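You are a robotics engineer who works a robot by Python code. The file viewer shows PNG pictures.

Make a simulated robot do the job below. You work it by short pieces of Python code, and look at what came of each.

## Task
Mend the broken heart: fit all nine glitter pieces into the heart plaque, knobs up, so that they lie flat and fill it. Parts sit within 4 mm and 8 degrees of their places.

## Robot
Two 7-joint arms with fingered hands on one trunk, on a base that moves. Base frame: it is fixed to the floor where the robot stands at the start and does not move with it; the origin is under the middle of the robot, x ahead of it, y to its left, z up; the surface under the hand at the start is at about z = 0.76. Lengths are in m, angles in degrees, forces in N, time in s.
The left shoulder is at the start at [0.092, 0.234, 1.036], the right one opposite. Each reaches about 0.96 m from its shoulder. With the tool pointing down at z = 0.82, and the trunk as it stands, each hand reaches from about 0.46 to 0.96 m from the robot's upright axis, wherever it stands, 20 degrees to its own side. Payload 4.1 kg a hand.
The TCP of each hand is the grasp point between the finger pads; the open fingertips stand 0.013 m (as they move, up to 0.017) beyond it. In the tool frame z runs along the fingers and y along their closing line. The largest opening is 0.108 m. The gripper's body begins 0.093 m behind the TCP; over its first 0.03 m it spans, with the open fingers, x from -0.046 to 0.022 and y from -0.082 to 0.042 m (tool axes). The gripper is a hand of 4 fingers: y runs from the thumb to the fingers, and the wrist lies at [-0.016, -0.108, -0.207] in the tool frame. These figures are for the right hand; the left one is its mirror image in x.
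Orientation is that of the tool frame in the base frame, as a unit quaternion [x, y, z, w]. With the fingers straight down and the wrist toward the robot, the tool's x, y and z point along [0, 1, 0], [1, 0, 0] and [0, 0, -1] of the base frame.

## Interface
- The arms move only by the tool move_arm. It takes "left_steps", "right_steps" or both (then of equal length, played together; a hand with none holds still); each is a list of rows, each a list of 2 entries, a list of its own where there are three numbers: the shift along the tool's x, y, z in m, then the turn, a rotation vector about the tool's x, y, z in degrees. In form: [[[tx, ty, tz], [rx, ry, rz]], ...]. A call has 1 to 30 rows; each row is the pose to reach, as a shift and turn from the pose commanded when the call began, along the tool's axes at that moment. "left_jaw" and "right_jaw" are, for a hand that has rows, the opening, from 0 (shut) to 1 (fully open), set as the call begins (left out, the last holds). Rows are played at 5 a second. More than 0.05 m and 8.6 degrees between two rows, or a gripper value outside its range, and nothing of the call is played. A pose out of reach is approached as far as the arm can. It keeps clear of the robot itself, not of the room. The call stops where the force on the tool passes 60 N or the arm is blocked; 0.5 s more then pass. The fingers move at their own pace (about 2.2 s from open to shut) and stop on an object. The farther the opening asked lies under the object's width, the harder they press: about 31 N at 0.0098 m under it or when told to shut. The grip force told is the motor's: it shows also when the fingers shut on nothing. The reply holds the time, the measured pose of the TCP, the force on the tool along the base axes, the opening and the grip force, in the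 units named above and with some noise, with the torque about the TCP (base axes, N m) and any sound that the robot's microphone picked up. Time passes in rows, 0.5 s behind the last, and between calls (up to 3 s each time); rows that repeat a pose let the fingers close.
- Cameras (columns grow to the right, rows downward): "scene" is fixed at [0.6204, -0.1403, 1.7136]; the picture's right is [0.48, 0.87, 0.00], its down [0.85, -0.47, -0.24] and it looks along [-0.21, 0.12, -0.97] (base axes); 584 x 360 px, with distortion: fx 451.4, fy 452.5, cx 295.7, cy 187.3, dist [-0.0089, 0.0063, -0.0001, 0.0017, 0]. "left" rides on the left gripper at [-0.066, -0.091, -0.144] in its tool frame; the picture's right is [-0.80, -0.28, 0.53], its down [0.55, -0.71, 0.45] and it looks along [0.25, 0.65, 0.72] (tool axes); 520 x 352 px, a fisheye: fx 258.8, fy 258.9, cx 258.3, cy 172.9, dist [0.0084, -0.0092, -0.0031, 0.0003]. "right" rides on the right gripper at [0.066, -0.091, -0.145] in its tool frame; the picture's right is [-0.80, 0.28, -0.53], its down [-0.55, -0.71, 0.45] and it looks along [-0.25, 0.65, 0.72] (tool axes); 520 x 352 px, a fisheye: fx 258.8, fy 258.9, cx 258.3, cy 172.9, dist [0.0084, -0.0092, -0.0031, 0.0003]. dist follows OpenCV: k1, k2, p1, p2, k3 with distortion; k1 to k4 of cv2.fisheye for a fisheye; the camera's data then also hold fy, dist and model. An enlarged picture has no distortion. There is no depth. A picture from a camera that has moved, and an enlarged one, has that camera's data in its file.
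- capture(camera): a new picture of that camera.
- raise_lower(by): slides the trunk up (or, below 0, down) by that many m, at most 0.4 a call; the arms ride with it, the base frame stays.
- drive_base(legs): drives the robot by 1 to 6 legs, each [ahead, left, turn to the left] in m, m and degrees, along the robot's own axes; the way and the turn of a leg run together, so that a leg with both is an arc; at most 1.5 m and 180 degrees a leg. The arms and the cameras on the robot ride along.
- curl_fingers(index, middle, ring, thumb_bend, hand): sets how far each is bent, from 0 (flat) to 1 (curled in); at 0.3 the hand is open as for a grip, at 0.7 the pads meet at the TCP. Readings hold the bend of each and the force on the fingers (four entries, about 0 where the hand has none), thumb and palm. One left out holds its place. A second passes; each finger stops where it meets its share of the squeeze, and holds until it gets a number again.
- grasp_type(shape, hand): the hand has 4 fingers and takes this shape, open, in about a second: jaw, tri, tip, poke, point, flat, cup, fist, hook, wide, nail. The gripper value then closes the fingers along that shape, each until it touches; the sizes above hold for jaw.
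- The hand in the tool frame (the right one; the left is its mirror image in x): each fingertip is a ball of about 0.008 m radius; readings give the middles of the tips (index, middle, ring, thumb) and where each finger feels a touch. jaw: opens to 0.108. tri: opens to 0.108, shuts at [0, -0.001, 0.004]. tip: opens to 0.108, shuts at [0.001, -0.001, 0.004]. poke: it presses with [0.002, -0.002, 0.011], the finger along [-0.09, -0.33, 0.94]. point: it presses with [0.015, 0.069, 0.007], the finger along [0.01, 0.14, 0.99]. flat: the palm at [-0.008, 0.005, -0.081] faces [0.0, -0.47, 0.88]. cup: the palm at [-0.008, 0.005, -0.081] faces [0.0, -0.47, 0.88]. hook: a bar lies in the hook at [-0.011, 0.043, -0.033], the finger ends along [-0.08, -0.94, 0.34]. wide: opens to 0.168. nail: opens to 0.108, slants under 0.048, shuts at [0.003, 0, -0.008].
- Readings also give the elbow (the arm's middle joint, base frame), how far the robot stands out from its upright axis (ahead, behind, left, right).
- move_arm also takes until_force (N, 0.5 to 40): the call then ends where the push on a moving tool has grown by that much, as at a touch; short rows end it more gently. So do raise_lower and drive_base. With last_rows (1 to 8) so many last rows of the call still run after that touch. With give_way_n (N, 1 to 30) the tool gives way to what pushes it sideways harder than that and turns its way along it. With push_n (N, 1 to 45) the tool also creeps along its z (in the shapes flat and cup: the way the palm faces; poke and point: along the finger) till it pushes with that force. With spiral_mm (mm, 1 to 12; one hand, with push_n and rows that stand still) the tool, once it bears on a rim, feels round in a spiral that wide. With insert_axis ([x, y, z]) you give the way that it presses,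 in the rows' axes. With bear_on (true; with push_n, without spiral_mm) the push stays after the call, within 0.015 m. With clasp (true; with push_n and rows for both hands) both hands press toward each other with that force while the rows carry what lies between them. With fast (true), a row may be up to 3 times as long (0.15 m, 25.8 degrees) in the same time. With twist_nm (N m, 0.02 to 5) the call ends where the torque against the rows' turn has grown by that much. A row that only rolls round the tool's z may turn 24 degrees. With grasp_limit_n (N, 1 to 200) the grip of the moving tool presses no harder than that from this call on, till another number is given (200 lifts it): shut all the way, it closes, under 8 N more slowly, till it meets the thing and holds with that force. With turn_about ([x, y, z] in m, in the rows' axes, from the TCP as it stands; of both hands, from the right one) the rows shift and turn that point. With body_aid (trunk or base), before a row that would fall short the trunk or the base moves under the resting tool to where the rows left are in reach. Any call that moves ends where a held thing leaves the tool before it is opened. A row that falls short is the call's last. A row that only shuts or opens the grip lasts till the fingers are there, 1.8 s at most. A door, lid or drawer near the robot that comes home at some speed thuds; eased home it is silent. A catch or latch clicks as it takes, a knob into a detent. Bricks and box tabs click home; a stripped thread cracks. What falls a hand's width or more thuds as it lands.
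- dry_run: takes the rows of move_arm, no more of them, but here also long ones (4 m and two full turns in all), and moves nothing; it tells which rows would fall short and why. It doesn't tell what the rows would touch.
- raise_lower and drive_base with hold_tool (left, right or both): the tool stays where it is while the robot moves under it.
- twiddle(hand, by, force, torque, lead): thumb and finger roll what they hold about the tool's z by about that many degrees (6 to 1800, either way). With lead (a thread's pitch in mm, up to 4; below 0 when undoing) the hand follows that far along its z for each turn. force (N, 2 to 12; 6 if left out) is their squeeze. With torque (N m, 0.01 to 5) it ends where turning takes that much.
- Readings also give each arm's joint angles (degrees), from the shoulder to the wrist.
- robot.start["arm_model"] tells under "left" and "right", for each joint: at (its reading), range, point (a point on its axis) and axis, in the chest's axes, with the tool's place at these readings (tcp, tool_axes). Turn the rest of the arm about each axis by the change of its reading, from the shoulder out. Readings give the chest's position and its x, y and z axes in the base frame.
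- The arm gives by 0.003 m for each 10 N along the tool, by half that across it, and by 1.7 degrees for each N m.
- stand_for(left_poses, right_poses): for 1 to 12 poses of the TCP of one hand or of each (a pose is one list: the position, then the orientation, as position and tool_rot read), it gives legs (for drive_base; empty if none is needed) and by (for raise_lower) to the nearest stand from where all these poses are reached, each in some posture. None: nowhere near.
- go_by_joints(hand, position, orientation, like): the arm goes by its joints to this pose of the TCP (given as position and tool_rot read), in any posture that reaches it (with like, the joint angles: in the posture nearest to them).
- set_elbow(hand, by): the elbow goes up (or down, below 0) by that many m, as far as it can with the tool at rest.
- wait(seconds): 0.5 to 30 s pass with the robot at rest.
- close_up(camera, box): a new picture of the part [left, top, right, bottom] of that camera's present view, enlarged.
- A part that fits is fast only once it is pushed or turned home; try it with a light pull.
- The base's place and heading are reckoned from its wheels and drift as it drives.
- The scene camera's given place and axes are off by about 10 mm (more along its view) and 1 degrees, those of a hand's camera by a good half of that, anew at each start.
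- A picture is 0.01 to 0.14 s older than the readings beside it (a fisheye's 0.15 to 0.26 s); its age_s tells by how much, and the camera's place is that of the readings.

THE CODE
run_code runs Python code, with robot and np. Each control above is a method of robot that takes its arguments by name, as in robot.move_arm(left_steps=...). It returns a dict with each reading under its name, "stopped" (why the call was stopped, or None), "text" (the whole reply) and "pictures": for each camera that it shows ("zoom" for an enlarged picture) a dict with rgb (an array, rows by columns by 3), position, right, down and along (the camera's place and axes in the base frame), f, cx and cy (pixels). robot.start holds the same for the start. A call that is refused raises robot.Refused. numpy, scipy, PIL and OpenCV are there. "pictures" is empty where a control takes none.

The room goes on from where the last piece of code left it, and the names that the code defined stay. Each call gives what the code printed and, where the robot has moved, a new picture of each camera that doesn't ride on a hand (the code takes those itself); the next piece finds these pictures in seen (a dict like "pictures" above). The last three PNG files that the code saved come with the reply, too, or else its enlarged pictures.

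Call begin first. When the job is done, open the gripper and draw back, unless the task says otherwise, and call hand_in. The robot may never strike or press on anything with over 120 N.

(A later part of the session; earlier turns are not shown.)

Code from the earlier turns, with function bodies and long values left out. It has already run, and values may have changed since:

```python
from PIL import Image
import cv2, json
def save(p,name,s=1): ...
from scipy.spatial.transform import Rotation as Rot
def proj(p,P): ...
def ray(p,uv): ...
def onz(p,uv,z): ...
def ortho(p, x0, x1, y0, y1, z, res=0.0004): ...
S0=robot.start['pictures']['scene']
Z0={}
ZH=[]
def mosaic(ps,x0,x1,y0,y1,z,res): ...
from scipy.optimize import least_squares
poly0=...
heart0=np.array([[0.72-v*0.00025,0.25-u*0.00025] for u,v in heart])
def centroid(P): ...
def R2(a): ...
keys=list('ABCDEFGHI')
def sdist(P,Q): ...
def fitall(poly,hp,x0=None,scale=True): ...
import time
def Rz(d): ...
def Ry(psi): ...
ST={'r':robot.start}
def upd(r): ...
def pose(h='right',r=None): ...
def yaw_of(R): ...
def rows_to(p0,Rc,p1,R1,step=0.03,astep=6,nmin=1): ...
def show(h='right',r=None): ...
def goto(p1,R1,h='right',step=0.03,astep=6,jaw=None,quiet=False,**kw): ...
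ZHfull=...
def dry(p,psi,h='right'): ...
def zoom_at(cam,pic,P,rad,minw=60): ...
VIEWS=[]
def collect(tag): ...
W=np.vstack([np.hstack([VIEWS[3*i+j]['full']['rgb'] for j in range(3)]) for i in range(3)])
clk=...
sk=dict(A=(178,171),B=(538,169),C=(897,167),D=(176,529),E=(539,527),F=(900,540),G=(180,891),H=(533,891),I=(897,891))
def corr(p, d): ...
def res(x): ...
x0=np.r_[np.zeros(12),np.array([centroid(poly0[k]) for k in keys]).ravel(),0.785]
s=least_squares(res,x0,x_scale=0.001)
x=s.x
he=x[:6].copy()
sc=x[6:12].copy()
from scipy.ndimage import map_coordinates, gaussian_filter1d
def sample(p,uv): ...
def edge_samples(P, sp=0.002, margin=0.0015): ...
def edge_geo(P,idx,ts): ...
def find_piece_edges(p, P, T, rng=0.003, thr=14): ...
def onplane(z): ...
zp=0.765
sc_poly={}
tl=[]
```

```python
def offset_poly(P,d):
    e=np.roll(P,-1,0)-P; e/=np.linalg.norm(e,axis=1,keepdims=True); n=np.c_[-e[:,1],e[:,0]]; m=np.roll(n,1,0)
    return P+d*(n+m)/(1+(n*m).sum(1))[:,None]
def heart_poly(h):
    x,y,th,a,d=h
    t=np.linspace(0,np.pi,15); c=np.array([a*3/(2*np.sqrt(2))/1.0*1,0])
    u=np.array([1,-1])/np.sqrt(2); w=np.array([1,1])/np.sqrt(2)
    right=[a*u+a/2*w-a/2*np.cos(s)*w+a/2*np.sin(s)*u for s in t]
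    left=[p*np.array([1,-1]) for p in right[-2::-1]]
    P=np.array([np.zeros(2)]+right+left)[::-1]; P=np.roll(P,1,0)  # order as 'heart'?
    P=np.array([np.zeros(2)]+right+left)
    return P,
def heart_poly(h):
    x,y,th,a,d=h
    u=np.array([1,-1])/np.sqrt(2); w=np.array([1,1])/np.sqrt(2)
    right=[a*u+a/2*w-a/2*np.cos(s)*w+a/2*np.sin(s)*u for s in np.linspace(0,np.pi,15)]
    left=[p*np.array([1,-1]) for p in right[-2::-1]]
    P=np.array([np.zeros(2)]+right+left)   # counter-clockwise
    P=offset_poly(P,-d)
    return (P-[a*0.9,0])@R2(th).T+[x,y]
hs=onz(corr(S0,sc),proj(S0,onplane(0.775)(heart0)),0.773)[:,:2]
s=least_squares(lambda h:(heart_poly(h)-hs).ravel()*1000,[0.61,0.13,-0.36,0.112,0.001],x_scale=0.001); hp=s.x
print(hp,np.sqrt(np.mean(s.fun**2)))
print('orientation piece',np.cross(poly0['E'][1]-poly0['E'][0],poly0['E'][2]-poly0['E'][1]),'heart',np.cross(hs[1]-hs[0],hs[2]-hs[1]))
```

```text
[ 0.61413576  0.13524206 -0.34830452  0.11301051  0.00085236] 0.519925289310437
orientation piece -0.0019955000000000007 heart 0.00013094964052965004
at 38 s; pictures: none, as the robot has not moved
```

```python
def tool_corr(p,R,d): return p+d[:3], Rot.from_rotvec(d[3:6]).as_matrix()@R
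def viewcam(pic,p,R,d,he_):
    c=corr(pic,he_); Q=Rot.from_rotvec(d[3:6]).as_matrix()
    c['position']=p+d[:3]+Q@(c['position']-p)
    for a in ('right','down','along'): c[a]=Q@c[a]
    return c
def find_heart_edges(p,HP,zt,zf,rng=0.003,sp=0.003):
    P=HP[::-1]; idx,ts=edge_samples(P,sp,0.002); q,n=edge_geo(P,idx,ts); tg=np.c_[n[:,1],-n[:,0]]
    facing=((p['position'][:2]-q)*n).sum(1)<0     # wall visible -> floor edge
    ss=np.arange(-rng,rng,0.00005); out=[]
    z=np.where(facing,zf,zt); pr=0
    for o in (-0.0005,0,0.0005):
        Q=(q+o*tg)[:,None]+ss[None,:,None]*n[:,None]
        pr=pr+sample(p,proj(p,np.concatenate([Q,np.broadcast_to(z[:,None,None],Q.shape[:2]+(1,))],-1))).mean(-1)/3
    for j in range(len(idx)):
        a=pr[j]
        if np.isnan(a).any(): continue
        a=gaussian_filter1d(a,1.5); g=a[:-8]-a[8:]; m=g.argmax()
        if g[m]<25 or m<2 or m>len(g)-3 or a[min(m+16,len(a)-1)]>100 or a[max(0,m-10)]<90: continue
        s_=ss[m+4]; ei=(len(P)-2-idx[j])%len(P)
        out.append((ei,*proj(p,np.r_[q[j]+s_*n[j],z[j]]),s_,facing[j]))
    return np.array(out).reshape(-1,5)
HP=heart_poly(hp); zp=0.767; zt=0.776; zf=0.771
PL={k:offset_poly(sc_poly[k],-0.0003) for k in keys}
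DV=np.zeros((len(VIEWS),6))
skip={(0,'G'),(1,'G'),(4,'H'),(8,'I')}
def gather(rng):
    O=[]
    for i,v in enumerate(VIEWS):
        for k,pic in v['z'].items():
            c=viewcam(pic,v['p'],v['R'],DV[i],he)
            if k in keys:
                if (i,k) in skip: continue
                e=find_piece_edges(c,PL[k],onplane(zp),rng)
            else: e=find_heart_edges(c,HP,zt,zf,rng)
            if len(e): O.append((i,k if k in keys else 'heart',pic,e))
    for k in keys: O.append((-1,k,Z0[k],find_piece_edges(corr(Z0[k],sc),PL[k],onplane(zp),rng)))
    for pic in ZH+ZHfull:
        e=find_heart_edges(corr(pic,sc),HP,zt,zf,rng)
        if len(e): O.append((-1,'heart',pic,e))
    return O
def lined(P,idx,q):
    a=P[idx]; e=P[(idx+1)%len(P)]-a; e=e/np.linalg.norm(e,axis=1,keepdims=True)
    return (q-a)[:,1]*e[:,0]-(q-a)[:,0]*e[:,1]
def BA(O):
    global he,sc,zp,zt,zf,HP,PL,DV
    ns=[len(PL[k]) for k in keys]; cs=np.cumsum([0]+ns)
    x0=np.r_[he,sc,zp,zt,zf,DV.ravel(),HP.ravel(),np.vstack([PL[k] for k in keys]).ravel()]
    n1=15+DV.size; n2=n1+HP.size
    def un(x):
        V=x[n2:].reshape(-1,2)
        return x[:6],x[6:12],x[12],x[13],x[14],x[15:n1].reshape(-1,6),x[n1:n2].reshape(-1,2),{k:V[cs[j]:cs[j+1]] for j,k in enumerate(keys)}
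    def res(x,det=False):
        he_,sc_,zp_,zt_,zf_,DV_,HP_,PL_=un(x); r=[]
        for i,k,pic,e in O:
            c=corr(pic,sc_) if i<0 else viewcam(pic,VIEWS[i]['p'],VIEWS[i]['R'],DV_[i],he_)
            idx=e[:,0].astype(int)
            if k=='heart': d=np.minimum(lined(HP_,idx,onz(c,e[:,1:3],zt_)[:,:2]),lined(HP_,idx,onz(c,e[:,1:3],zf_)[:,:2]))
            else: d=lined(PL_[k],idx,onz(c,e[:,1:3],zp_)[:,:2])
            r.append(d/0.0002)
        if det: return r
        r=np.concatenate(r); r=np.sign(r)*np.sqrt(np.log1p(r*r))*0.5
        return np.r_[r,he_/np.r_[[.005]*3,[.01]*3],sc_/np.r_[[.01]*3,[.018]*3],(DV_/np.r_[[.0007]*3,[.004]*3]).ravel(),(x[n1:]-x0[n1:])/0.004]
    s=least_squares(res,x0,x_scale=0.001,max_nfev=25)
    rr=res(s.x,True)
    he,sc,zp,zt,zf,DV,HP,PL=un(s.x)
    print('med',np.median(np.abs(np.concatenate(rr)))*0.2,'he',he.round(4),'sc',sc.round(4),zp,zt,zf)
    return rr
t=time.time()
for rng in (0.005,0.003):
    O=gather(rng); rr=BA(O); print(time.time()-t)
print([(o[0],o[1],len(r),round(np.median(abs(r))*0.2,2)) for o,r in zip(O,rr)])
print((DV*np.r_[[1000]*3,[57.3]*3]).round(2))
```

```text
med 0.05284380130623936 he [ 0.0007  0.0019  0.0034 -0.0031  0.0024 -0.0086] sc [ 0.0034 -0.0003  0.0012 -0.0103  0.0043 -0.0186] 0.7692454728720032 0.7803424240755673 0.7733655546869332
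54.91119074821472
med 0.04979007699283493 he [ 0.001   0.0017  0.0031 -0.0038  0.0029 -0.0078] sc [ 0.0037 -0.0023  0.0032 -0.0126  0.0039 -0.0178] 0.7702402220662684 0.7815555610143688 0.7746834865234509
121.41697812080383
[(0, 'E', 83, np.float64(0.13)), (0, 'F', 86, np.float64(0.03)), (0, 'H', 97, np.float64(0.06)), (0, 'I', 83, np.float64(0.06)), (1, 'D', 89, np.float64(0.03)), (1, 'E', 83, np.float64(0.25)), (1, 'F', 86, np.float64(0.11)), (1, 'H', 97, np.float64(0.07)), (1, 'I', 82, np.float64(0.12)), (1, 'heart', 60, np.float64(0.05)), (2, 'D', 89, np.float64(0.04)), (2, 'E', 83, np.float64(0.16)), (2, 'G', 87, np.float64(0.01)), (2, 'H', 97, np.float64(0.05)), (3, 'D', 89, np.float64(0.01)), (3, 'E', 83, np.float64(0.13)), (3, 'G', 87, np.float64(0.02)), (3, 'H', 97, np.float64(0.1)), (4, 'E', 83, np.float64(0.11)), (4, 'I', 83, np.float64(0.05)), (4, 'heart', 35, np.float64(0.03)), (5, 'F', 86, np.float64(0.02)), (5, 'H', 92, np.float64(0.12)), (5, 'I', 82, np.float64(0.11)), (5, 'heart', 52, np.float64(0.06)), (5, 'heart', 40, np.float64(0.05)), (5, 'heart', 42, np.float64(0.03)), (6, 'heart', 31, np.float64(0.02)), (6, 'heart', 31, np.float64(0.03)), (6, 'heart', 15, np.float64(0.03)), (7, 'heart', 24, np.float64(0.01)), (7, 'heart', 1, np.float64(0.16)), (7, 'heart', 26, np.float64(0.02)), (7, 'heart', 25, np.float64(0.04)), (8, 'heart', 15, np.float64(0.1)), (-1, 'A', 87, np.float64(0.03)), (-1, 'B', 88, np.float64(0.03)), (-1, 'C', 89, np.float64(0.02)), (-1, 'D', 89, np.float64(0.01)), (-1, 'E', 83, np.float64(0.12)), (-1, 'F', 86, np.float64(0.23)), (-1, 'G', 87, np.float64(0.04)), (-1, 'H', 97, np.float64(0.2)), (-1, 'I', 83, np.float64(0.35)), (-1, 'heart', 22, np.float64(0.04)), (-1, 'heart', 23, np.float64(0.04)), (-1, 'heart', 55, np.float64(0.03)),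 (-1, 'heart', 51, np.float64(0.02)), (-1, 'heart', 17, np.float64(0.01)), (-1, 'heart', 44, np.float64(0.02)), (-1, 'heart', 53, np.float64(0.01)), (-1, 'heart', 36, np.float64(0.04)), (-1, 'heart', 57, np.float64(0.03)), (-1, 'heart', 55, np.float64(0.02)), (-1, 'heart', 64, np.float64(0.04))]
[[-0.35  0.34 -0.74 -0.01  0.11  0.14]
 [-0.4  -0.42  1.18 -0.17  0.16 -0.49]
 [ 1.11  0.24  0.02 -0.13 -0.17  0.01]
 [ 0.99  0.3   0.61 -0.18  0.05  0.88]
 [-2.26 -2.3  -0.26 -0.25  0.1  -0.8 ]
 [ 0.13 -0.01 -0.52  0.07 -0.03  0.08]
 [-1.21  0.79 -0.72  0.12  0.2   0.15]
 [ 1.55  1.25  0.38  0.16 -0.02  0.03]
 [ 0.41  0.98  0.07  0.21 -0.1   0.01]]
at 38 s; pictures: none, as the robot has not moved
```

```python
def down(dist,f=2.0,step=0.002,h='right',quiet=False,**kw):
    p0,Rc=pose(h); n=int(np.ceil(abs(dist)/step))
    rows=[[[0,0,dist*(i+1)/n],[0,0,0]] for i in range(n)]
    r=upd(robot.move_arm(**{h+'_steps':rows},until_force=f,**kw))
    if not quiet: show(h)
    return r
def rel(d,yaw=0,step=0.02,jaw=None,quiet=False,h='right',astep=6,nmin=1,**kw):
    p0,Rc=pose(h); rows=rows_to(p0,Rc,p0+np.array(d),Rz(yaw)@Rc,step,astep,nmin)
    a={h+'_steps':rows}
    if jaw is not None: a[h+'_jaw']=jaw
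    r=upd(robot.move_arm(**a,**kw))
    if not quiet: show(h)
    return r
TOUCH={}
for nm,xy,z0 in [('floor',(0.61,0.135),0.805),('top',(0.535,0.065),0.81),('mat',(0.503,-0.06),0.80)]:
    goto([*xy,0.85],Ry(0),quiet=True); goto([*xy,z0],Ry(0))
    r=down(0.036,1.5,0.0012); print(nm,r['right_fingertips'],r['right_finger forces'])
    TOUCH[nm]=pose()[0]
    rel([0,0,0.05],quiet=True)
```

```text
right p [0.6109 0.1361 0.8051] yaw 0.0 tilt [-0.2  0.4] F [1.2, -0.2, 0.3] open 0.0136 gf 0.1 stop None
right p [0.6103 0.1375 0.8002] yaw -0.2 tilt [-0.2  0.4] F [0.3, -1.4, 1.4] open 0.0139 gf 0.0 stop stopped in row 7 (right hand): the force on the tool changed by as much as was asked; the commanded pose now lies on the row's line, as far along as the tool got
floor [[0.0104, 0.0133, 0.0035], [-0.0096, 0.0145, 0.0036], [-0.0271, -0.007, -0.06], [0.0003, -0.0163, 0.003]] [0.0, 0.1, 0.1, 0.1, 0.5, 0.0]
right p [0.5345 0.065  0.8095] yaw 0.0 tilt [-0.5 -0.3] F [0.8, 0.4, 0.5] open 0.0139 gf 0.1 stop None
right p [0.5343 0.0649 0.8061] yaw 0.0 tilt [-0.4 -0.2] F [0.7, 0.2, 0.6] open 0.0139 gf 0.0 stop stopped in row 6 (right hand): the force on the tool changed by as much as was asked; the commanded pose now lies on the row's line, as far along as the tool got
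top [[0.0104, 0.0133, 0.0035], [-0.0096, 0.0145, 0.0036], [-0.0271, -0.007, -0.06], [0.0005, -0.0145, 0.0032]] [0.2, 0.0, 0.0, 0.1, 0.0, 0.1]
right p [ 0.5025 -0.0595  0.7998] yaw 0.2 tilt [ 0.2 -0.1] F [0.4, -0.7, 0.1] open 0.0139 gf 0.1 stop None
right p [ 0.5031 -0.0623  0.7875] yaw 0.2 tilt [0.2 0. ] F [-1.3, 0.0, 0.3] open 0.0139 gf 0.0 stop stopped in row 14 (right hand): the force on the tool changed by as much as was asked; the commanded pose now lies on the row's line, as far along as the tool got
mat [[0.0104, 0.0133, 0.0035], [-0.0096, 0.0145, 0.0036], [-0.0271, -0.007, -0.06], [0.0005, -0.0145, 0.0032]] [0.0, 0.1, 0.1, 0.0, 0.0, 0.0]
at 57 s; pictures: scene
```

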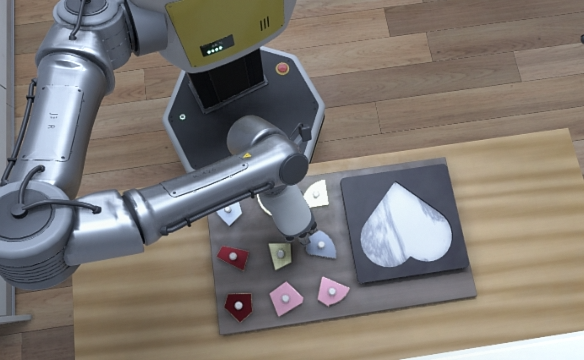

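```python
goto([0.61,0.135,0.85],Ry(0),quiet=True); goto([0.61,0.135,0.805],Ry(0))
r=down(0.024,4,0.0012); print(r['right_fingertips'],r['right_finger forces'])
r=upd(robot.wait(seconds=1)); print(r['text'])
full=robot.capture(camera='right')['pictures']['right']; save(full,'r.png',2)
z=robot.close_up(camera='right',box=[200,170,310,290])['pictures']['zoom']; save(z,'a.png',2)
rel([0,0,0.01])
```

```text
right p [0.6106 0.1345 0.8058] yaw -0.5 tilt [0.1 0.2] F [1.1, 0.7, 0.0] open 0.0139 gf 0.1 stop None
right p [0.6121 0.1332 0.7988] yaw -0.5 tilt [0.1 0.2] F [-0.2, -0.5, 0.8] open 0.014 gf 0.0 stop stopped in row 8 (right hand): the force on the tool changed by as much as was asked; the commanded pose now lies on the row's line, as far along as the tool got
[[0.0104, 0.0133, 0.0035], [-0.0096, 0.0145, 0.0036], [-0.0271, -0.007, -0.06], [0.0008, -0.0163, 0.0027]] [0.1, 0.1, 0.0, 0.1, 0.6, 0.0]
t: 63.3
left_position: [0.5487, 0.4806, 1.0505]
left_tool_rot: [0.707, 0.707, 0.0, 0.0]
left_force: [-0.7, -0.6, 0.3]
left_mean force: [-0.17, -0.03, -0.15]
left_ft_torque: [0.0, -0.04, 0.02]
left_opening: 0.1073
left_gripper_force: 0.0
left_shape: jaw
left_bend: [0.3, 0.3, 0.3, 0.3]
left_finger forces: [0.1, 0.0, 0.1, 0.1, 0.1, 0.0]
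left_fingertips: [[-0.0092, 0.0606, 0.0044], [0.0102, 0.0623, 0.0038], [0.0286, 0.0624, 0.0001], [0.0075, -0.0609, 0.0021]]
left_joint angles: [58.6, 105.2, -34.0, 116.7, 94.5, -72.5, 35.7]
left_elbow: [0.1288, 0.6002, 1.1496]
right_position: [0.612, 0.1332, 0.7989]
right_tool_rot: [0.71, 0.704, 0.002, -0.001]
right_force: [0.1, 0.0, 1.2]
right_mean force: [-0.34, -0.27, 0.44]
right_ft_torque: [-0.02, 0.01, -0.02]
right_opening: 0.0134
right_gripper_force: 0.0
right_shape: tri
right_bend: [0.65, 0.65, 0.95, 0.65]
right_finger forces: [0.0, 0.0, 0.0, 0.1, 0.9, 0.0]
right_fingertips: [[0.0104, 0.0133, 0.0035], [-0.0096, 0.0145, 0.0036], [-0.0271, -0.007, -0.06], [0.0008, -0.0163, 0.0027]]
right_touch: [-, -, -, [0.0047, -0.0191, 0.0124]]
right_joint angles: [104.4, 19.9, -92.1, 82.8, -111.6, 70.5, -87.5]
right_elbow: [0.462, -0.1931, 1.1327]
trunk travel left (down, up): [-0.527, 0.413]
robot x, y, heading: [-0.0034, 0.0015, 0.1]
stands out: [0.669, 0.289, 0.682, 0.302]
chest position: [0.0036, 0.0022, 1.0196]
chest axes: [[1.0, 0.0, -0.0036], [0.0, 1.0, -0.0024], [0.0036, 0.0024, 1.0]]
right p [0.6108 0.1327 0.8085] yaw -0.5 tilt [0.1 0.2] F [0.4, -0.3, 0.8] open 0.0133 gf 0.0 stop None
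at 64 s; pictures: scene, r.png, a.png
```

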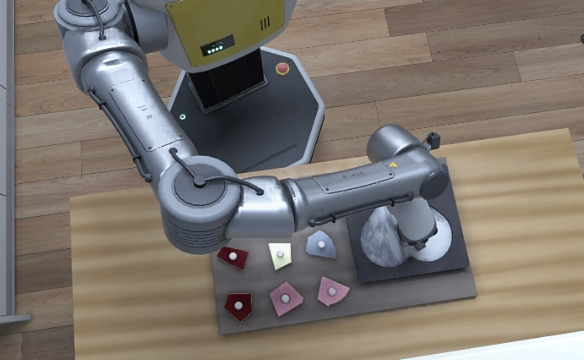

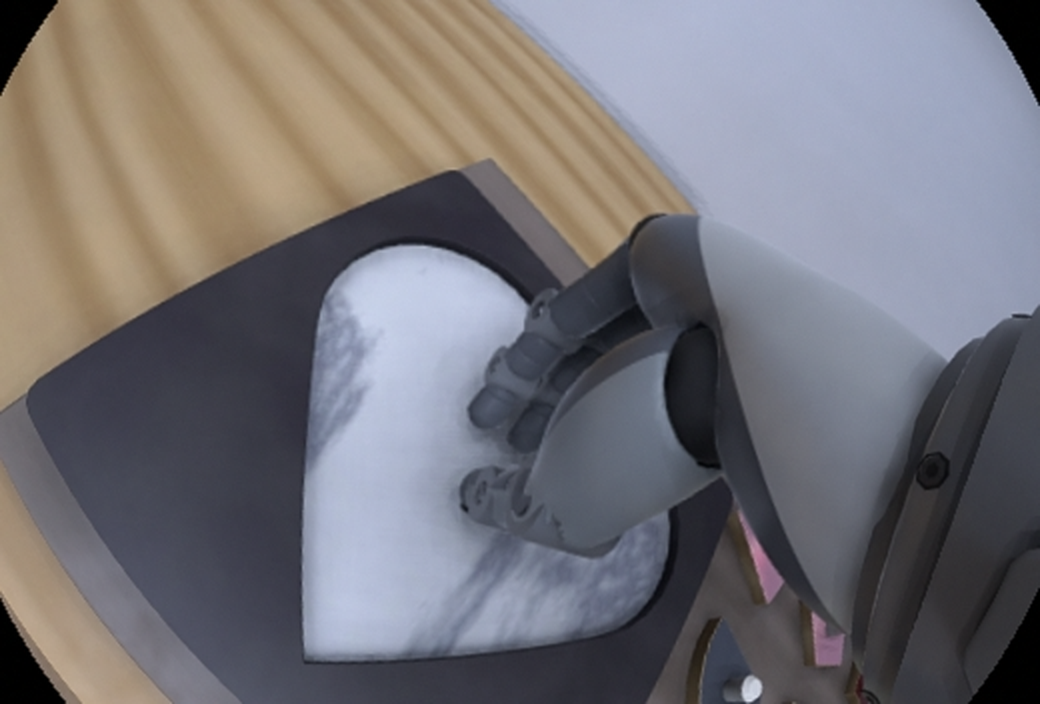

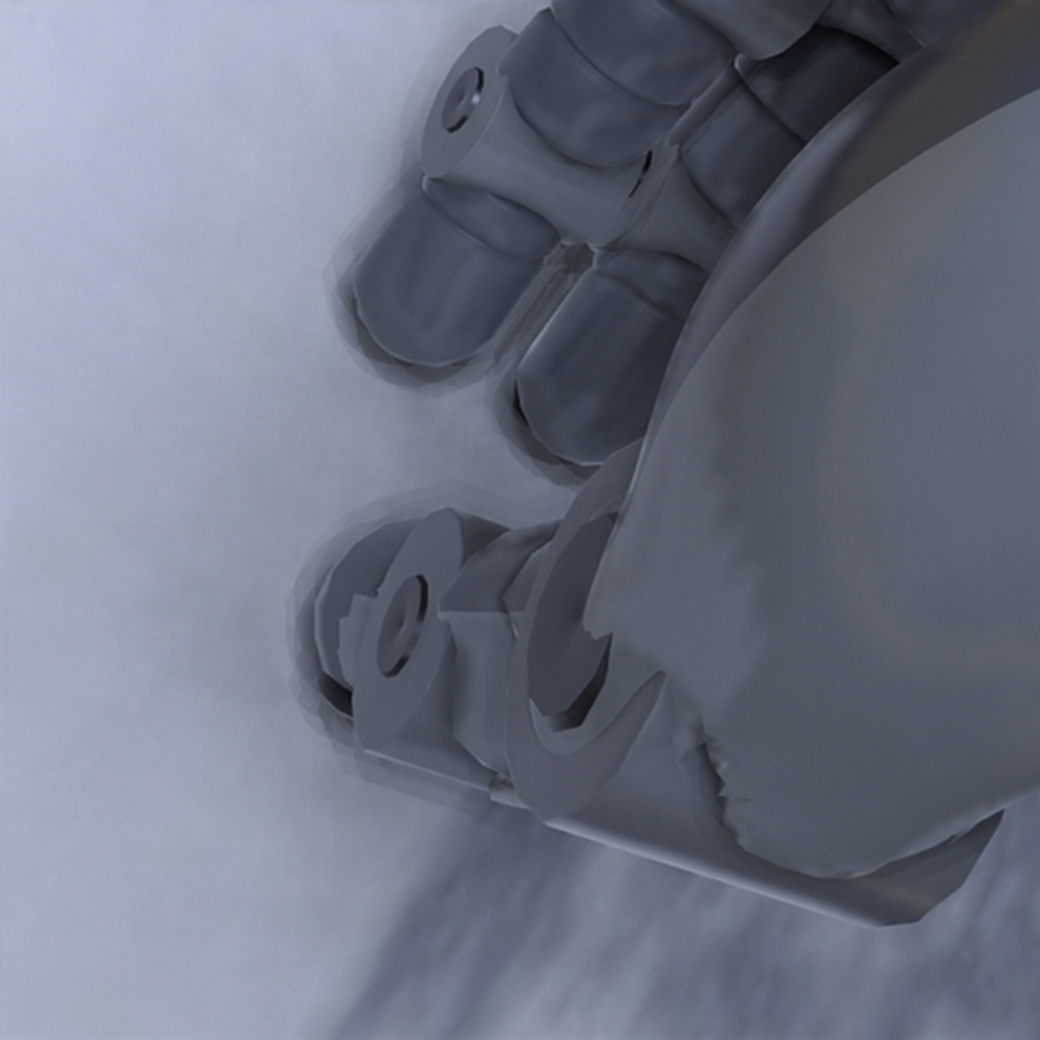

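```python
def BA2(O,iters=8,zc=None):
    global he,sc,zp,zt,zf,HP,PL,DV
    ns=[len(PL[k]) for k in keys]; cs=np.cumsum([0]+ns)
    x=np.r_[he,sc,zp,zt,zf,DV.ravel(),HP.ravel(),np.vstack([PL[k] for k in keys]).ravel()]
    n1=15+DV.size; n2=n1+HP.size
    def un(x):
        V=x[n2:].reshape(-1,2)
        return x[:6],x[6:12],x[12],x[13],x[14],x[15:n1].reshape(-1,6),x[n1:n2].reshape(-1,2),{k:V[cs[j]:cs[j+1]] for j,k in enumerate(keys)}
    def data(x):
        he_,sc_,zp_,zt_,zf_,DV_,HP_,PL_=un(x); r=[]
        for i,k,pic,e in O:
            c=corr(pic,sc_) if i<0 else viewcam(pic,VIEWS[i]['p'],VIEWS[i]['R'],DV_[i],he_)
            idx=e[:,0].astype(int)
            if k=='heart': d=np.minimum(lined(HP_,idx,onz(c,e[:,1:3],zt_)[:,:2]),lined(HP_,idx,onz(c,e[:,1:3],zf_)[:,:2]))
            else: d=lined(PL_[k],idx,onz(c,e[:,1:3],zp_)[:,:2])
            r.append(d)
        return np.concatenate(r)
    sig=np.r_[[.006]*3,[.01]*3,[.01]*3,[.018]*3,1,1,(0.0005 if zc else 1),np.tile(np.r_[[.001]*3,[.005]*3],len(DV))]
    mu=np.zeros(n1); mu[12:15]=0.78; mu[14]=zc or 0.78
    for it in range(iters):
        r=data(x); J=np.empty((len(r),len(x)))
        for j in range(len(x)):
            xx=x.copy(); xx[j]+=1e-6; J[:,j]=(data(xx)-r)/1e-6
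        w=1/(1+(r/0.0002)**2)/0.0004**2
        H=J.T@(J*w[:,None]); g=J.T@(w*r)
        H[np.arange(n1),np.arange(n1)]+=1/sig**2; g[:n1]+=(x[:n1]-mu)/sig**2
        H[np.arange(n1,len(x)),np.arange(n1,len(x))]+=1/0.03**2
        dx=-np.linalg.solve(H,g); x=x+dx
    he,sc,zp,zt,zf,DV,HP,PL=un(x)
    print('step',np.abs(dx).max(),'med',np.median(np.abs(r))*1000,'he',he.round(4),'sc',sc.round(4),round(zp,4),round(zt,4),round(zf,4))
    print('sd',np.sqrt(np.diag(np.linalg.inv(H)))[:15].round(4))
    print((DV*np.r_[[1000]*3,[57.3]*3]).round(2))
import copy
BA2(O,6)
BA2(O,6,0.7868)
```

```text
step 0.00023893290923464414 med 0.04739714172507549 he [ 0.0021  0.001   0.002  -0.0046  0.0044 -0.007 ] sc [ 0.005  -0.002   0.0035 -0.0122  0.0022 -0.0161] 0.7729 0.784 0.7772
sd [0.0028 0.0024 0.0037 0.0026 0.0025 0.0028 0.0035 0.0041 0.0053 0.0042
 0.0037 0.0028 0.0053 0.0053 0.0053]
[[-0.42  0.57 -1.   -0.02  0.08  0.15]
 [-0.61 -0.04  1.36 -0.19  0.21 -0.48]
 [ 1.26  0.52  0.11 -0.12 -0.16  0.04]
 [ 1.26  0.3   0.75 -0.19  0.05  0.91]
 [-2.33 -2.77 -0.3  -0.18  0.03 -0.8 ]
 [-0.05 -0.11 -0.59  0.07  0.01  0.1 ]
 [-1.27  0.28 -0.76  0.05  0.17  0.1 ]
 [ 1.46  0.7   0.32  0.06  0.03  0.04]
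 [ 0.7   0.49  0.14  0.09 -0.11 -0.04]]
step 0.00016991997385569675 med 0.047601693205084894 he [ 0.0071 -0.0032 -0.0046 -0.0045  0.0046 -0.0069] sc [ 0.005  -0.0041 -0.0047 -0.0122  0.0023 -0.016 ] 0.7824 0.7935 0.7867
sd [0.0008 0.0008 0.0008 0.0026 0.0025 0.0028 0.0035 0.0039 0.0027 0.0042
 0.0037 0.0028 0.0006 0.0005 0.0005]
[[-0.42  0.63 -1.05 -0.01  0.08  0.15]
 [-0.56  0.12  1.38 -0.19  0.21 -0.48]
 [ 1.33  0.69  0.13 -0.11 -0.16  0.04]
 [ 1.3   0.36  0.78 -0.18  0.05  0.91]
 [-2.45 -2.89 -0.26 -0.15  0.03 -0.8 ]
 [ 0.01 -0.02 -0.55  0.07  0.01  0.1 ]
 [-1.36  0.08 -0.69  0.04  0.17  0.1 ]
 [ 1.44  0.57  0.39  0.05  0.04  0.04]
 [ 0.71  0.4   0.14  0.07 -0.1  -0.04]]
at 64 s; pictures: none, as the robot has not moved
```

```python
# regularise polygons: re-project the hand-clicked ones for short edges, keep refined elsewhere
O=gather(0.002); BA2(O,3,0.7868)
fig=np.zeros((1000,1500,3),np.uint8)
for j,k in enumerate(keys):
    c=centroid(PL[k]); im,_=ortho(corr(Z0[k],sc),c[0]-.05,c[0]+.05,c[1]-.05,c[1]+.05,zp,0.0003); im=im[:333,:333].copy()
    q=np.c_[(c[1]+.05-PL[k][:,1]),(c[0]+.05-PL[k][:,0])]/0.0003
    cv2.polylines(im,[(q*16).astype(np.int32)],True,(0,255,0),1,cv2.LINE_AA,4)
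    fig[333*(j//3):333*(j//3+1),333*(j%3):333*(j%3+1)]=im
def drawc(im,c,P,col,s=1,closed=True):
    cv2.polylines(im,[((proj(c,P)+0.5)*s*16-8).astype(np.int32)],closed,col,1,cv2.LINE_AA,4)
circ=lambda c,r,z:np.array([[c[0]+r*np.cos(a),c[1]+r*np.sin(a),z] for a in np.linspace(0,6.283,30)])
for j,(i,k) in enumerate([(1,'H'),(2,'G')]):
    v=VIEWS[i]; c=viewcam(v['z'][k],v['p'],v['R'],DV[i],he); cc=centroid(PL[k])
    im=cv2.resize(np.array(c['rgb']),None,fx=3,fy=3,interpolation=cv2.INTER_CUBIC)
    drawc(im,c,circ(cc,0.0065,zp),(0,255,0),3); drawc(im,c,circ(cc,0.0075,zp+0.014),(255,255,0),3); drawc(im,c,circ(cc,0.005,zp+0.016),(255,0,0),3)
    u=(proj(c,np.r_[cc,zp+0.008])*3).astype(int); fig[500*j:500*j+500,1000:]=im[u[1]-250:u[1]+250,u[0]-250:u[0]+250]
Image.fromarray(fig).save('w.png')
```

```text
step 0.00011489913137634922 med 0.04930229977281354 he [ 0.0072 -0.0031 -0.0046 -0.0045  0.0045 -0.0068] sc [ 0.0044 -0.0037 -0.0048 -0.0117  0.0029 -0.016 ] 0.7824 0.7936 0.7867
sd [0.0008 0.0008 0.0008 0.0026 0.0025 0.0028 0.0036 0.004  0.0027 0.0043
 0.0037 0.0028 0.0006 0.0005 0.0005]
[[-0.42  0.64 -1.07 -0.02  0.08  0.15]
 [-0.56  0.12  1.36 -0.19  0.22 -0.48]
 [ 1.33  0.68  0.11 -0.1  -0.15  0.04]
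 [ 1.3   0.34  0.78 -0.18  0.05  0.92]
 [-2.45 -2.86 -0.25 -0.18  0.02 -0.8 ]
 [-0.   -0.02 -0.57  0.07  0.01  0.1 ]
 [-1.34  0.09 -0.66  0.04  0.17  0.11]
 [ 1.45  0.56  0.4   0.07  0.05  0.04]
 [ 0.69  0.4   0.17  0.07 -0.1  -0.05]]
at 64 s; pictures: w.png
```

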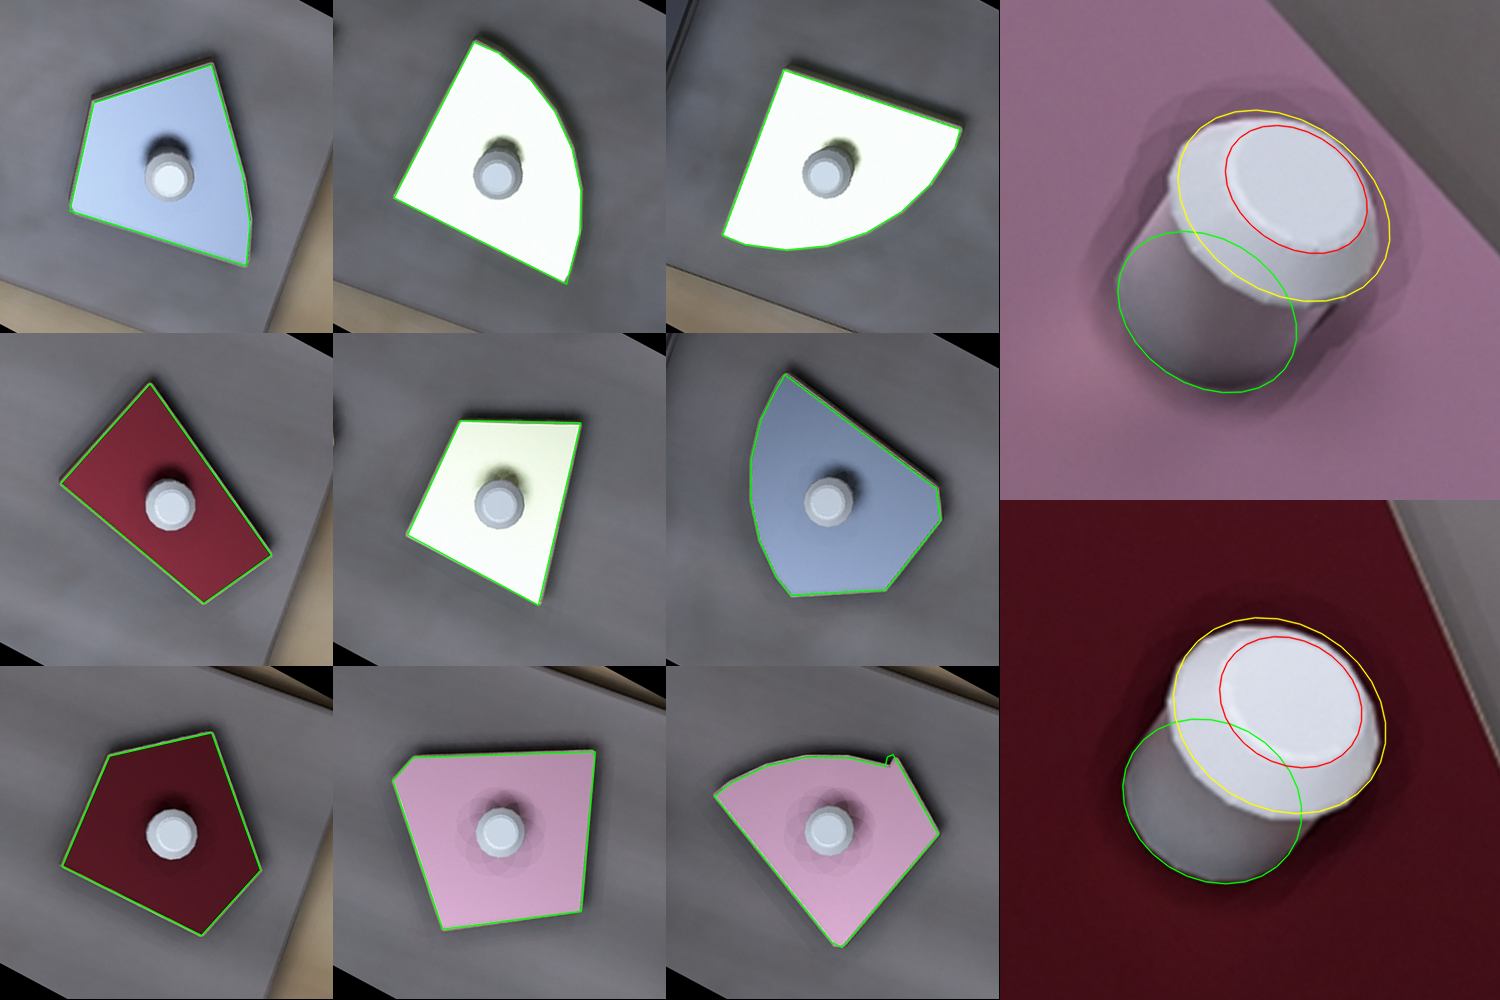

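```python
OUT={};OFFS={}
for k in keys:
    uv=proj(Z0[k],onplane(0.775)(poly0[k])); Pc=onz(corr(Z0[k],sc),uv,zp)[:,:2]
    idx,ts=edge_samples(Pc); q,n=edge_geo(Pc,idx,ts); d=lined(PL[k],idx,q)
    A_=np.c_[n,np.ones(len(n))]; co=np.linalg.lstsq(A_,d,rcond=None)[0]; OFFS[k]=co[2]
    print(k,(co*1000).round(2),np.std(d-A_@co).round(5))
for k in keys: OUT[k]=offset_poly(PL[k],OFFS[k])
s,TG=fitall(OUT,HP,None,scale=False); print(s.x[27:],np.sqrt(np.mean(s.fun**2)))
xs=s.x
uvs={k:onz(corr(Z0[k],sc),proj(Z0[k],onplane(0.775)(poly0[k])),zp)[:,:2] for k in keys}
s2,TG2=fitall(uvs,HP,xs.copy(),scale=False); print(s2.x[27:],np.sqrt(np.mean(s2.fun**2)))
wrap=lambda a:(a+180)%360-180
for i,k in enumerate(keys): print(k,centroid(OUT[k]).round(4),xs[3*i:3*i+2].round(4),round(wrap(np.degrees(xs[3*i+2])),2),((s2.x-xs)[3*i:3*i+3]*[1000,1000,57.3]).round(2))
print(np.linalg.norm(np.roll(HP,-1,0)-HP,axis=1).round(4))
print(s.fun.round(2))
```

```text
A [ 0.41 -0.13  0.4 ] 0.0001
B [ 0.43 -0.33  0.03] 6e-05
C [ 0.11 -0.29  0.21] 9e-05
D [ 0.15 -0.11  0.08] 9e-05
E [-0.04 -0.31  0.11] 0.0002
F [ 0.12 -0.29  0.34] 0.00015
G [ 0.22 -0.15  0.23] 0.00015
H [ 0.15 -0.05  0.15] 0.00019
I [ 0.29 -0.18  0.2 ] 0.00011
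[2.70220105e-03 4.61332453e-04 9.99992132e-01] 0.1375790747227433
[2.21604172e-03 9.90160259e-04 9.99990515e-01] 0.1302784065557814
A [ 0.407  -0.1753] [0.6213 0.1887] -170.1 [ 0.1  -0.62 -0.35]
B [ 0.4387 -0.087 ] [0.6696 0.1841] 109.94 [-0.3  -0.51 -0.15]
C [0.466  0.0023] [0.6096 0.0549] 52.56 [-0.16  0.52 -0.49]
D [ 0.4991 -0.2085] [0.5481 0.1426] -100.18 [ 0.59 -0.08 -0.  ]
E [ 0.5406 -0.1213] [0.5772 0.1669] -36.99 [ 0.29 -0.26 -0.15]
F [ 0.5634 -0.0388] [0.6484 0.0822] -109.12 [-0.52  0.09 -0.52]
G [ 0.5912 -0.2417] [0.6167 0.1337] 74.94 [-0.08 -0.11 -0.11]
H [ 0.6231 -0.1535] [0.581  0.0966] -59.63 [ 0.4   0.39 -0.52]
I [ 0.6548 -0.0651] [0.6666 0.1378] -45.15 [-0.62  0.06 -0.02]
[0.1126 0.0121 0.0127 0.0127 0.0126 0.0125 0.0126 0.0125 0.0125 0.0128
 0.013  0.0123 0.0127 0.0124 0.0121 0.0119 0.0128 0.0125 0.013  0.0125
 0.0125 0.0126 0.0126 0.0126 0.0123 0.013  0.0127 0.0112 0.0117 0.1143]
[ 0.12  0.04 -0.07 -0.03 -0.26 -0.13  0.05  0.03  0.02  0.05  0.01  0.13
 -0.    0.27  0.01 -0.28  0.04  0.05  0.22 -0.05 -0.02 -0.16  0.    0.13
 -0.35 -0.06  0.03  0.21 -0.02 -0.13 -0.13 -0.09  0.11  0.26  0.16  0.02
 -0.03 -0.07 -0.15 -0.06 -0.03 -0.14  0.25 -0.09  0.06  0.05  0.04 -0.02
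 -0.09 -0.03  0.18 -0.22 -0.01  0.04  0.11  0.24 -0.28  0.13  0.2  -0.15
 -0.17 -0.2   0.21 -0.04 -0.    0.02  0.07  0.13  0.17  0.09 -0.18 -0.01]
at 64 s; pictures: none, as the robot has not moved
```

```python
TGT={}
for i,k in enumerate(keys):
    t_=0.15*xs[3*i:3*i+3]+0.85*s2.x[3*i:3*i+3]; t_[2]=np.radians(wrap(np.degrees(t_[2]))); TGT[k]=t_
LOC={k:PL[k]-centroid(PL[k]) for k in keys}
POSE={k:np.r_[centroid(PL[k]),0.0,zp] for k in keys}     # x,y,theta,ztop
TH=0.006
HANDPOLY=np.array([(466,412),(484,355),(528,292),(560,286),(630,232),(660,206),(1040,206),(1040,704),(850,704),(720,480),(620,558),(560,558),(500,534),(456,512),(458,472),(500,452),(478,435)])/2
def handmask(dil):
    m=np.zeros((352,520),np.uint8); cv2.fillPoly(m,[HANDPOLY.astype(np.int32)],1)
    return cv2.dilate(m,cv2.getStructuringElement(cv2.MORPH_ELLIPSE,(2*dil+1,2*dil+1)))>0
def unmasked(full,pic,uv,mask):
    q=proj(full,pic['position']+ray(pic,uv)).round().astype(int)
    ok=(q[:,0]>=0)&(q[:,0]<520)&(q[:,1]>=0)&(q[:,1]<352); out=np.zeros(len(q),bool)
    out[ok]=~mask[q[ok,1],q[ok,0]]; return out
def Tof(ps): return lambda q: np.concatenate([q@R2(ps[2]).T+ps[:2],np.full(q.shape[:-1]+(1,),ps[3])],-1)
def snap(targets):
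    # targets: list of (3d point, radius)
    p,R=pose(); full=robot.capture(camera='right')['pictures']['right']; c=corr(full,he); zs=[]
    for P,rad in targets:
        uv=proj(c,np.array(P))
        if 25<uv[0]<400 and 15<uv[1]<340 and np.hypot(uv[0]-258,uv[1]-173)<235:
            zs.append((np.array(P),zoom_at('right',c,P,rad)))
    return dict(p=p,R=R,full=full,z=zs)
def best_pic(V,P):
    d=[np.linalg.norm(q[:2]-P[:2]) for q,_ in V['z']]
    j=int(np.argmin(d)); return V['z'][j][1] if d[j]<0.03 else None
def gn(data,x,sig,mu=None,iters=6,c=0.0002):
    mu=np.zeros(len(x)) if mu is None else mu
    for it in range(iters):
        r=data(x); J=np.stack([(data(x+1e-6*np.eye(len(x))[j])-r)/1e-6 for j in range(len(x))],1)
        w=1/(1+(r/c)**2)/0.0004**2
        H=J.T@(J*w[:,None])+np.diag(1/sig**2); x=x-np.linalg.solve(H,J.T@(w*r)+(x-mu)/sig**2)
    return x,data(x),np.sqrt(np.diag(np.linalg.inv(H)))
def locate(V,static,free=(),heart=False,dil=14,occl=None,d0=None,rngs=(0.005,0.003,0.0015,0.001),freesig=(0.003,0.003,0.06,0.0003),verbose=True):
    mask=handmask(dil); ks=list(static)+list(free); ks=[k for k in ks if best_pic(V,POSE[k]) is not None]
    n=len(ks); x=np.zeros(6+5*n)
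    if d0 is not None: x[:6]=d0
    sig=np.r_[[.002]*3,[.005]*2,.012,np.array([[*freesig,0.0003] if k in free else [.00015,.00015,.003,.0001,.0002] for k in ks]).ravel()]
    for rng in rngs:
        O=[]
        for j,k in enumerate(ks):
            pic=best_pic(V,POSE[k]); c=viewcam(pic,V['p'],V['R'],x[:6],he)
            e=find_piece_edges(c,LOC[k],Tof(POSE[k]+x[6+5*j:10+5*j]),rng)
            if len(e):
                e=e[unmasked(V['full'],pic,e[:,1:3],mask)]
                if occl is not None and len(e): e=e[~occl(c,e[:,1:3],k)]
            if len(e): O.append((j,pic,e))
        if heart:
            for _,pic in V['z']:
                c=viewcam(pic,V['p'],V['R'],x[:6],he); e=find_heart_edges(c,HP,zt,zf,rng)
                if len(e): e=e[unmasked(V['full'],pic,e[:,1:3],mask)]
                if len(e): e=e[heart_free(onz(c,e[:,1:3],zt)[:,:2])]
                if occl is not None and len(e): e=e[~occl(c,e[:,1:3],'heart')]
                if len(e): O.append((-1,pic,e))
        def data(x,det=False):
            r=[]
            for j,pic,e in O:
                c=viewcam(pic,V['p'],V['R'],x[:6],he); idx=e[:,0].astype(int)
                if j<0: r.append(np.minimum(lined(HP,idx,onz(c,e[:,1:3],zt)[:,:2]),lined(HP,idx,onz(c,e[:,1:3],zf)[:,:2])))
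                else:
                    ps=POSE[ks[j]]+x[6+5*j:10+5*j]; q=(onz(c,e[:,1:3],ps[3])[:,:2]-ps[:2])@R2(ps[2])
                    r.append(lined(LOC[ks[j]],idx,q)-x[10+5*j])
            return r if det else np.concatenate(r)
        x,r,sd=gn(data,x,sig,c=max(0.0002,rng/6))
    rr=data(x,True); V['d']=x[:6]; V['O']=[(ks[j] if j>=0 else 'heart',pic,e) for j,pic,e in O]
    V['new']={k:POSE[k]+x[6+5*j:10+5*j] for j,k in enumerate(ks)}; V['off']={k:x[10+5*j] for j,k in enumerate(ks)}
    V['pt'],V['Rt']=tool_corr(V['p'],V['R'],x[:6])
    if verbose:
        print(' d',(x[:6]*np.r_[[1000]*3,[57.3]*3]).round(2),'sd',(sd[:6]*np.r_[[1000]*3,[57.3]*3]).round(2),[(o[0],len(q),int((abs(q)<0.0003).sum())) for o,q in zip(V['O'],rr)])
        for k in free:
            if k in ks: print('  moved',k,((V['new'][k]-POSE[k])*[1000,1000,57.3,1000]).round(2),'off',round(V['off'][k]*1000,2))
    return V
PLACED=[]
def heart_free(q):
    ok=np.ones(len(q),bool)
    for k in PLACED: ok&=sdist(q,Tof(POSE[k])(LOC[k])[:,:2])<-0.007
    return ok
def overlay(V,j=0,name='a.png',s=2,extra=()):
    pic=V['z'][j][1]; c=viewcam(pic,V['p'],V['R'],V.get('d',np.zeros(6)),he)
    im=cv2.resize(np.array(pic['rgb']),None,fx=s,fy=s,interpolation=cv2.INTER_CUBIC)
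    for k,ps in V.get('new',{}).items(): drawc(im,c,Tof(ps)(LOC[k]),(0,255,0),s)
    for P,col in extra: drawc(im,c,P,col,s)
    for k,pc,e in V.get('O',[]):
        if pc is pic:
            for u in e[:,1:3]: cv2.circle(im,tuple(((u+0.5)*s).astype(int).tolist()),2,(255,255,0),-1)
    if name: Image.fromarray(im).save(name)
    return im
def near(k,n=4):
    o=[q for q in keys if q!=k and q not in PLACED]; o.sort(key=lambda q:np.linalg.norm(POSE[q][:2]-POSE[k][:2])); return o[:n]
def P3(k): return np.r_[POSE[k][:2],POSE[k][3]]
goto([0.55,-0.05,0.86],Ry(15),jaw=0.27)
k='D'
goto([*POSE[k][:2],0.86],Ry(25)); goto([*POSE[k][:2],zp+0.036],Ry(25),step=0.015)
V=snap([(P3(q),0.05) for q in [k]+near(k,5)]); locate(V,[k]+near(k,5)); overlay(V); save(V['full'],'r.png',2)
print(V['pt'],yaw_of(V['Rt']),ST['r']['right_fingertips'])
```

```text
right p [ 0.5515 -0.0491  0.8597] yaw 15.3 tilt [0.1 0.1] F [0.2, 1.1, -0.7] open 0.027 gf 0.1 stop None
right p [ 0.4996 -0.2075  0.8617] yaw 24.9 tilt [ 0.2 -0.4] F [-0.1, 0.0, -0.6] open 0.027 gf 0.2 stop None
right p [ 0.4986 -0.2102  0.819 ] yaw 24.9 tilt [-0.5  0.3] F [-0.4, 0.3, 0.0] open 0.027 gf 0.1 stop None
 d [-0.76  0.81  0.46 -0.18  0.03  0.11] sd [0.14 0.15 0.33 0.16 0.1  0.06] [('D', 43, 43), ('E', 83, 59), ('A', 86, 74), ('B', 87, 80), ('H', 39, 38)]
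[ 0.49783921 -0.20938977  0.81946276] 25.022275836000095 [[0.0097, 0.0221, 0.0047], [-0.009, 0.022, 0.004], [-0.0271, -0.007, -0.06], [-0.0015, -0.0229, 0.0032]]
at 69 s; pictures: scene, a.png, r.png
```

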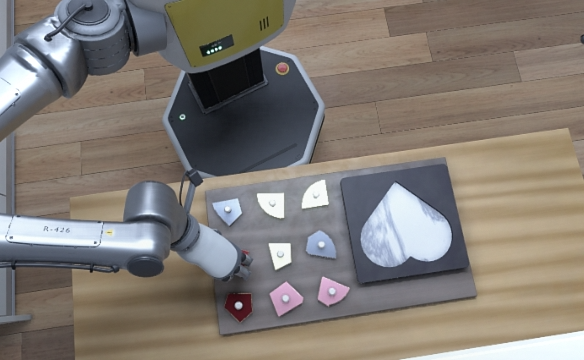

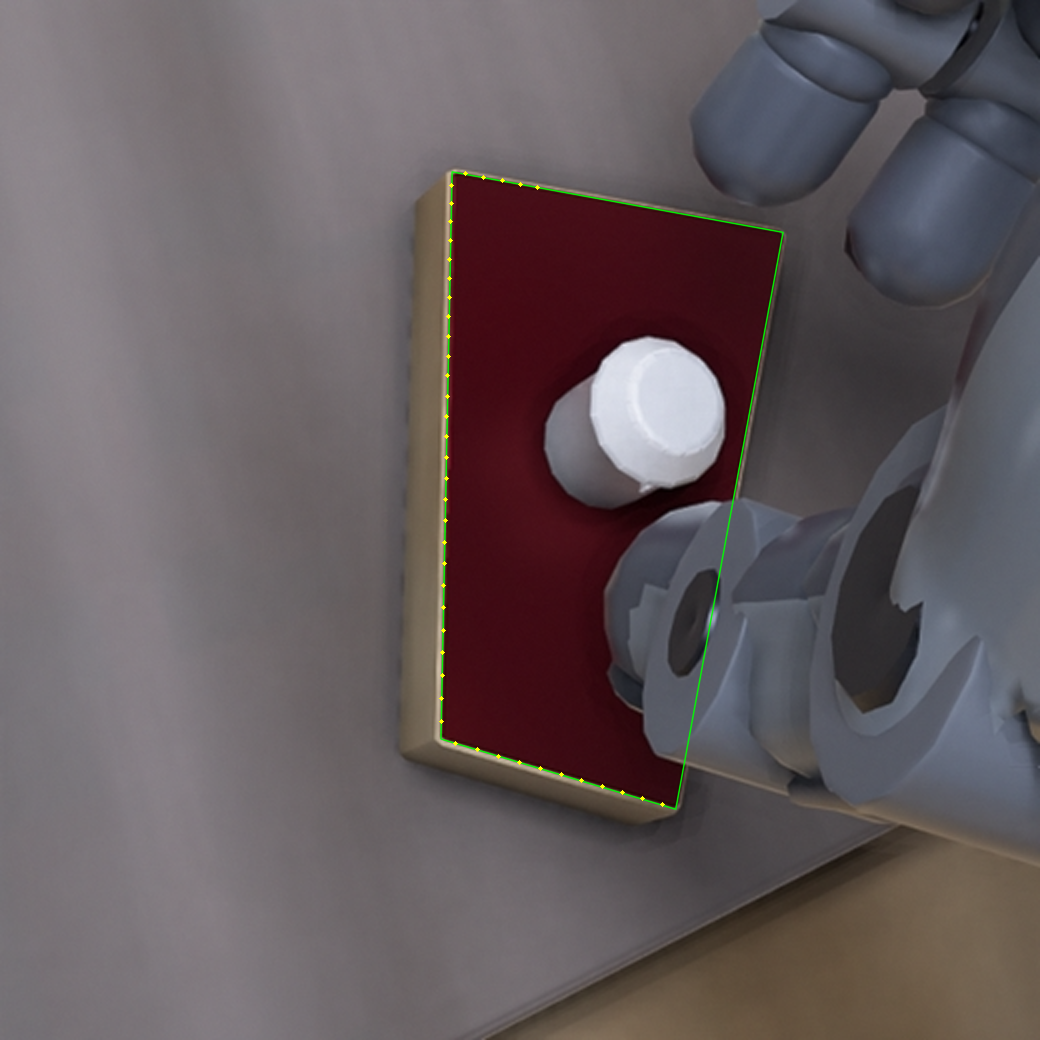

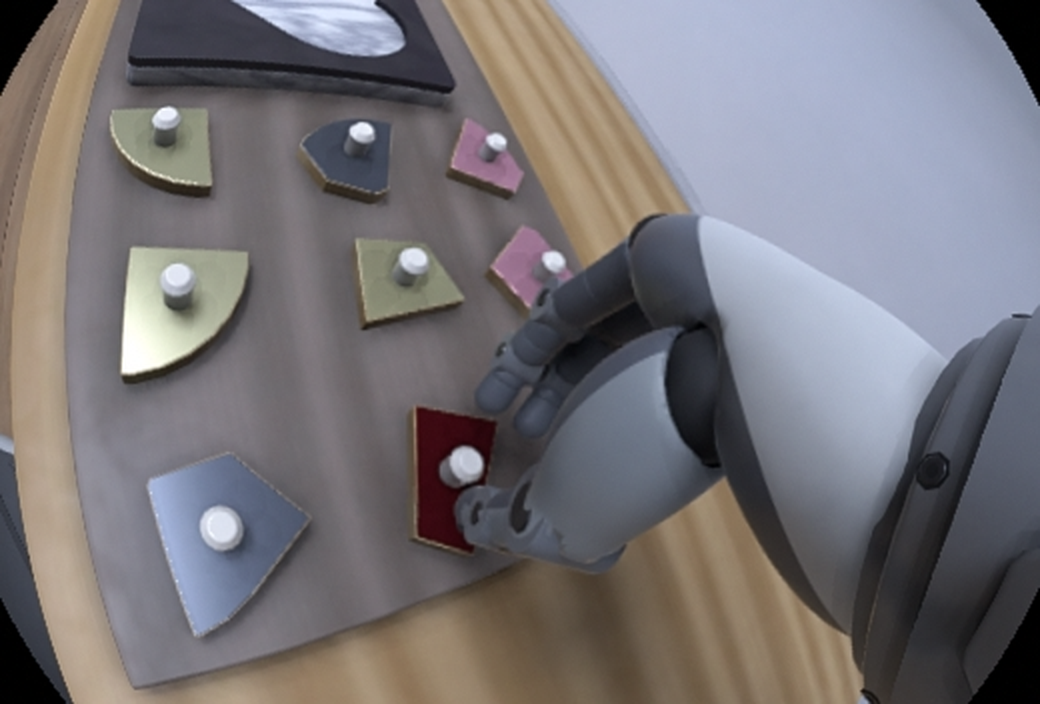

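```python
def ball(V,ct,r=0.008):
    C=V['pt']+V['Rt']@np.array(ct); c=viewcam(V['full'],V['p'],V['R'],V['d'],he); d=C-c['position']; d/=np.linalg.norm(d)
    u=np.cross(d,[0,0,1]); u/=np.linalg.norm(u); w=np.cross(d,u)
    return np.array([C+r*(np.cos(a)*u+np.sin(a)*w) for a in np.linspace(0,6.283,30)])
overlay(V,extra=[(ball(V,t_),(255,0,0)) for t_ in ST['r']['right_fingertips']]+[(Tof(POSE[k]-[0,0,0,0.006])(offset_poly(LOC[k],0.0005)),(0,255,255))]);
```

```text
at 69 s; pictures: a.png
```

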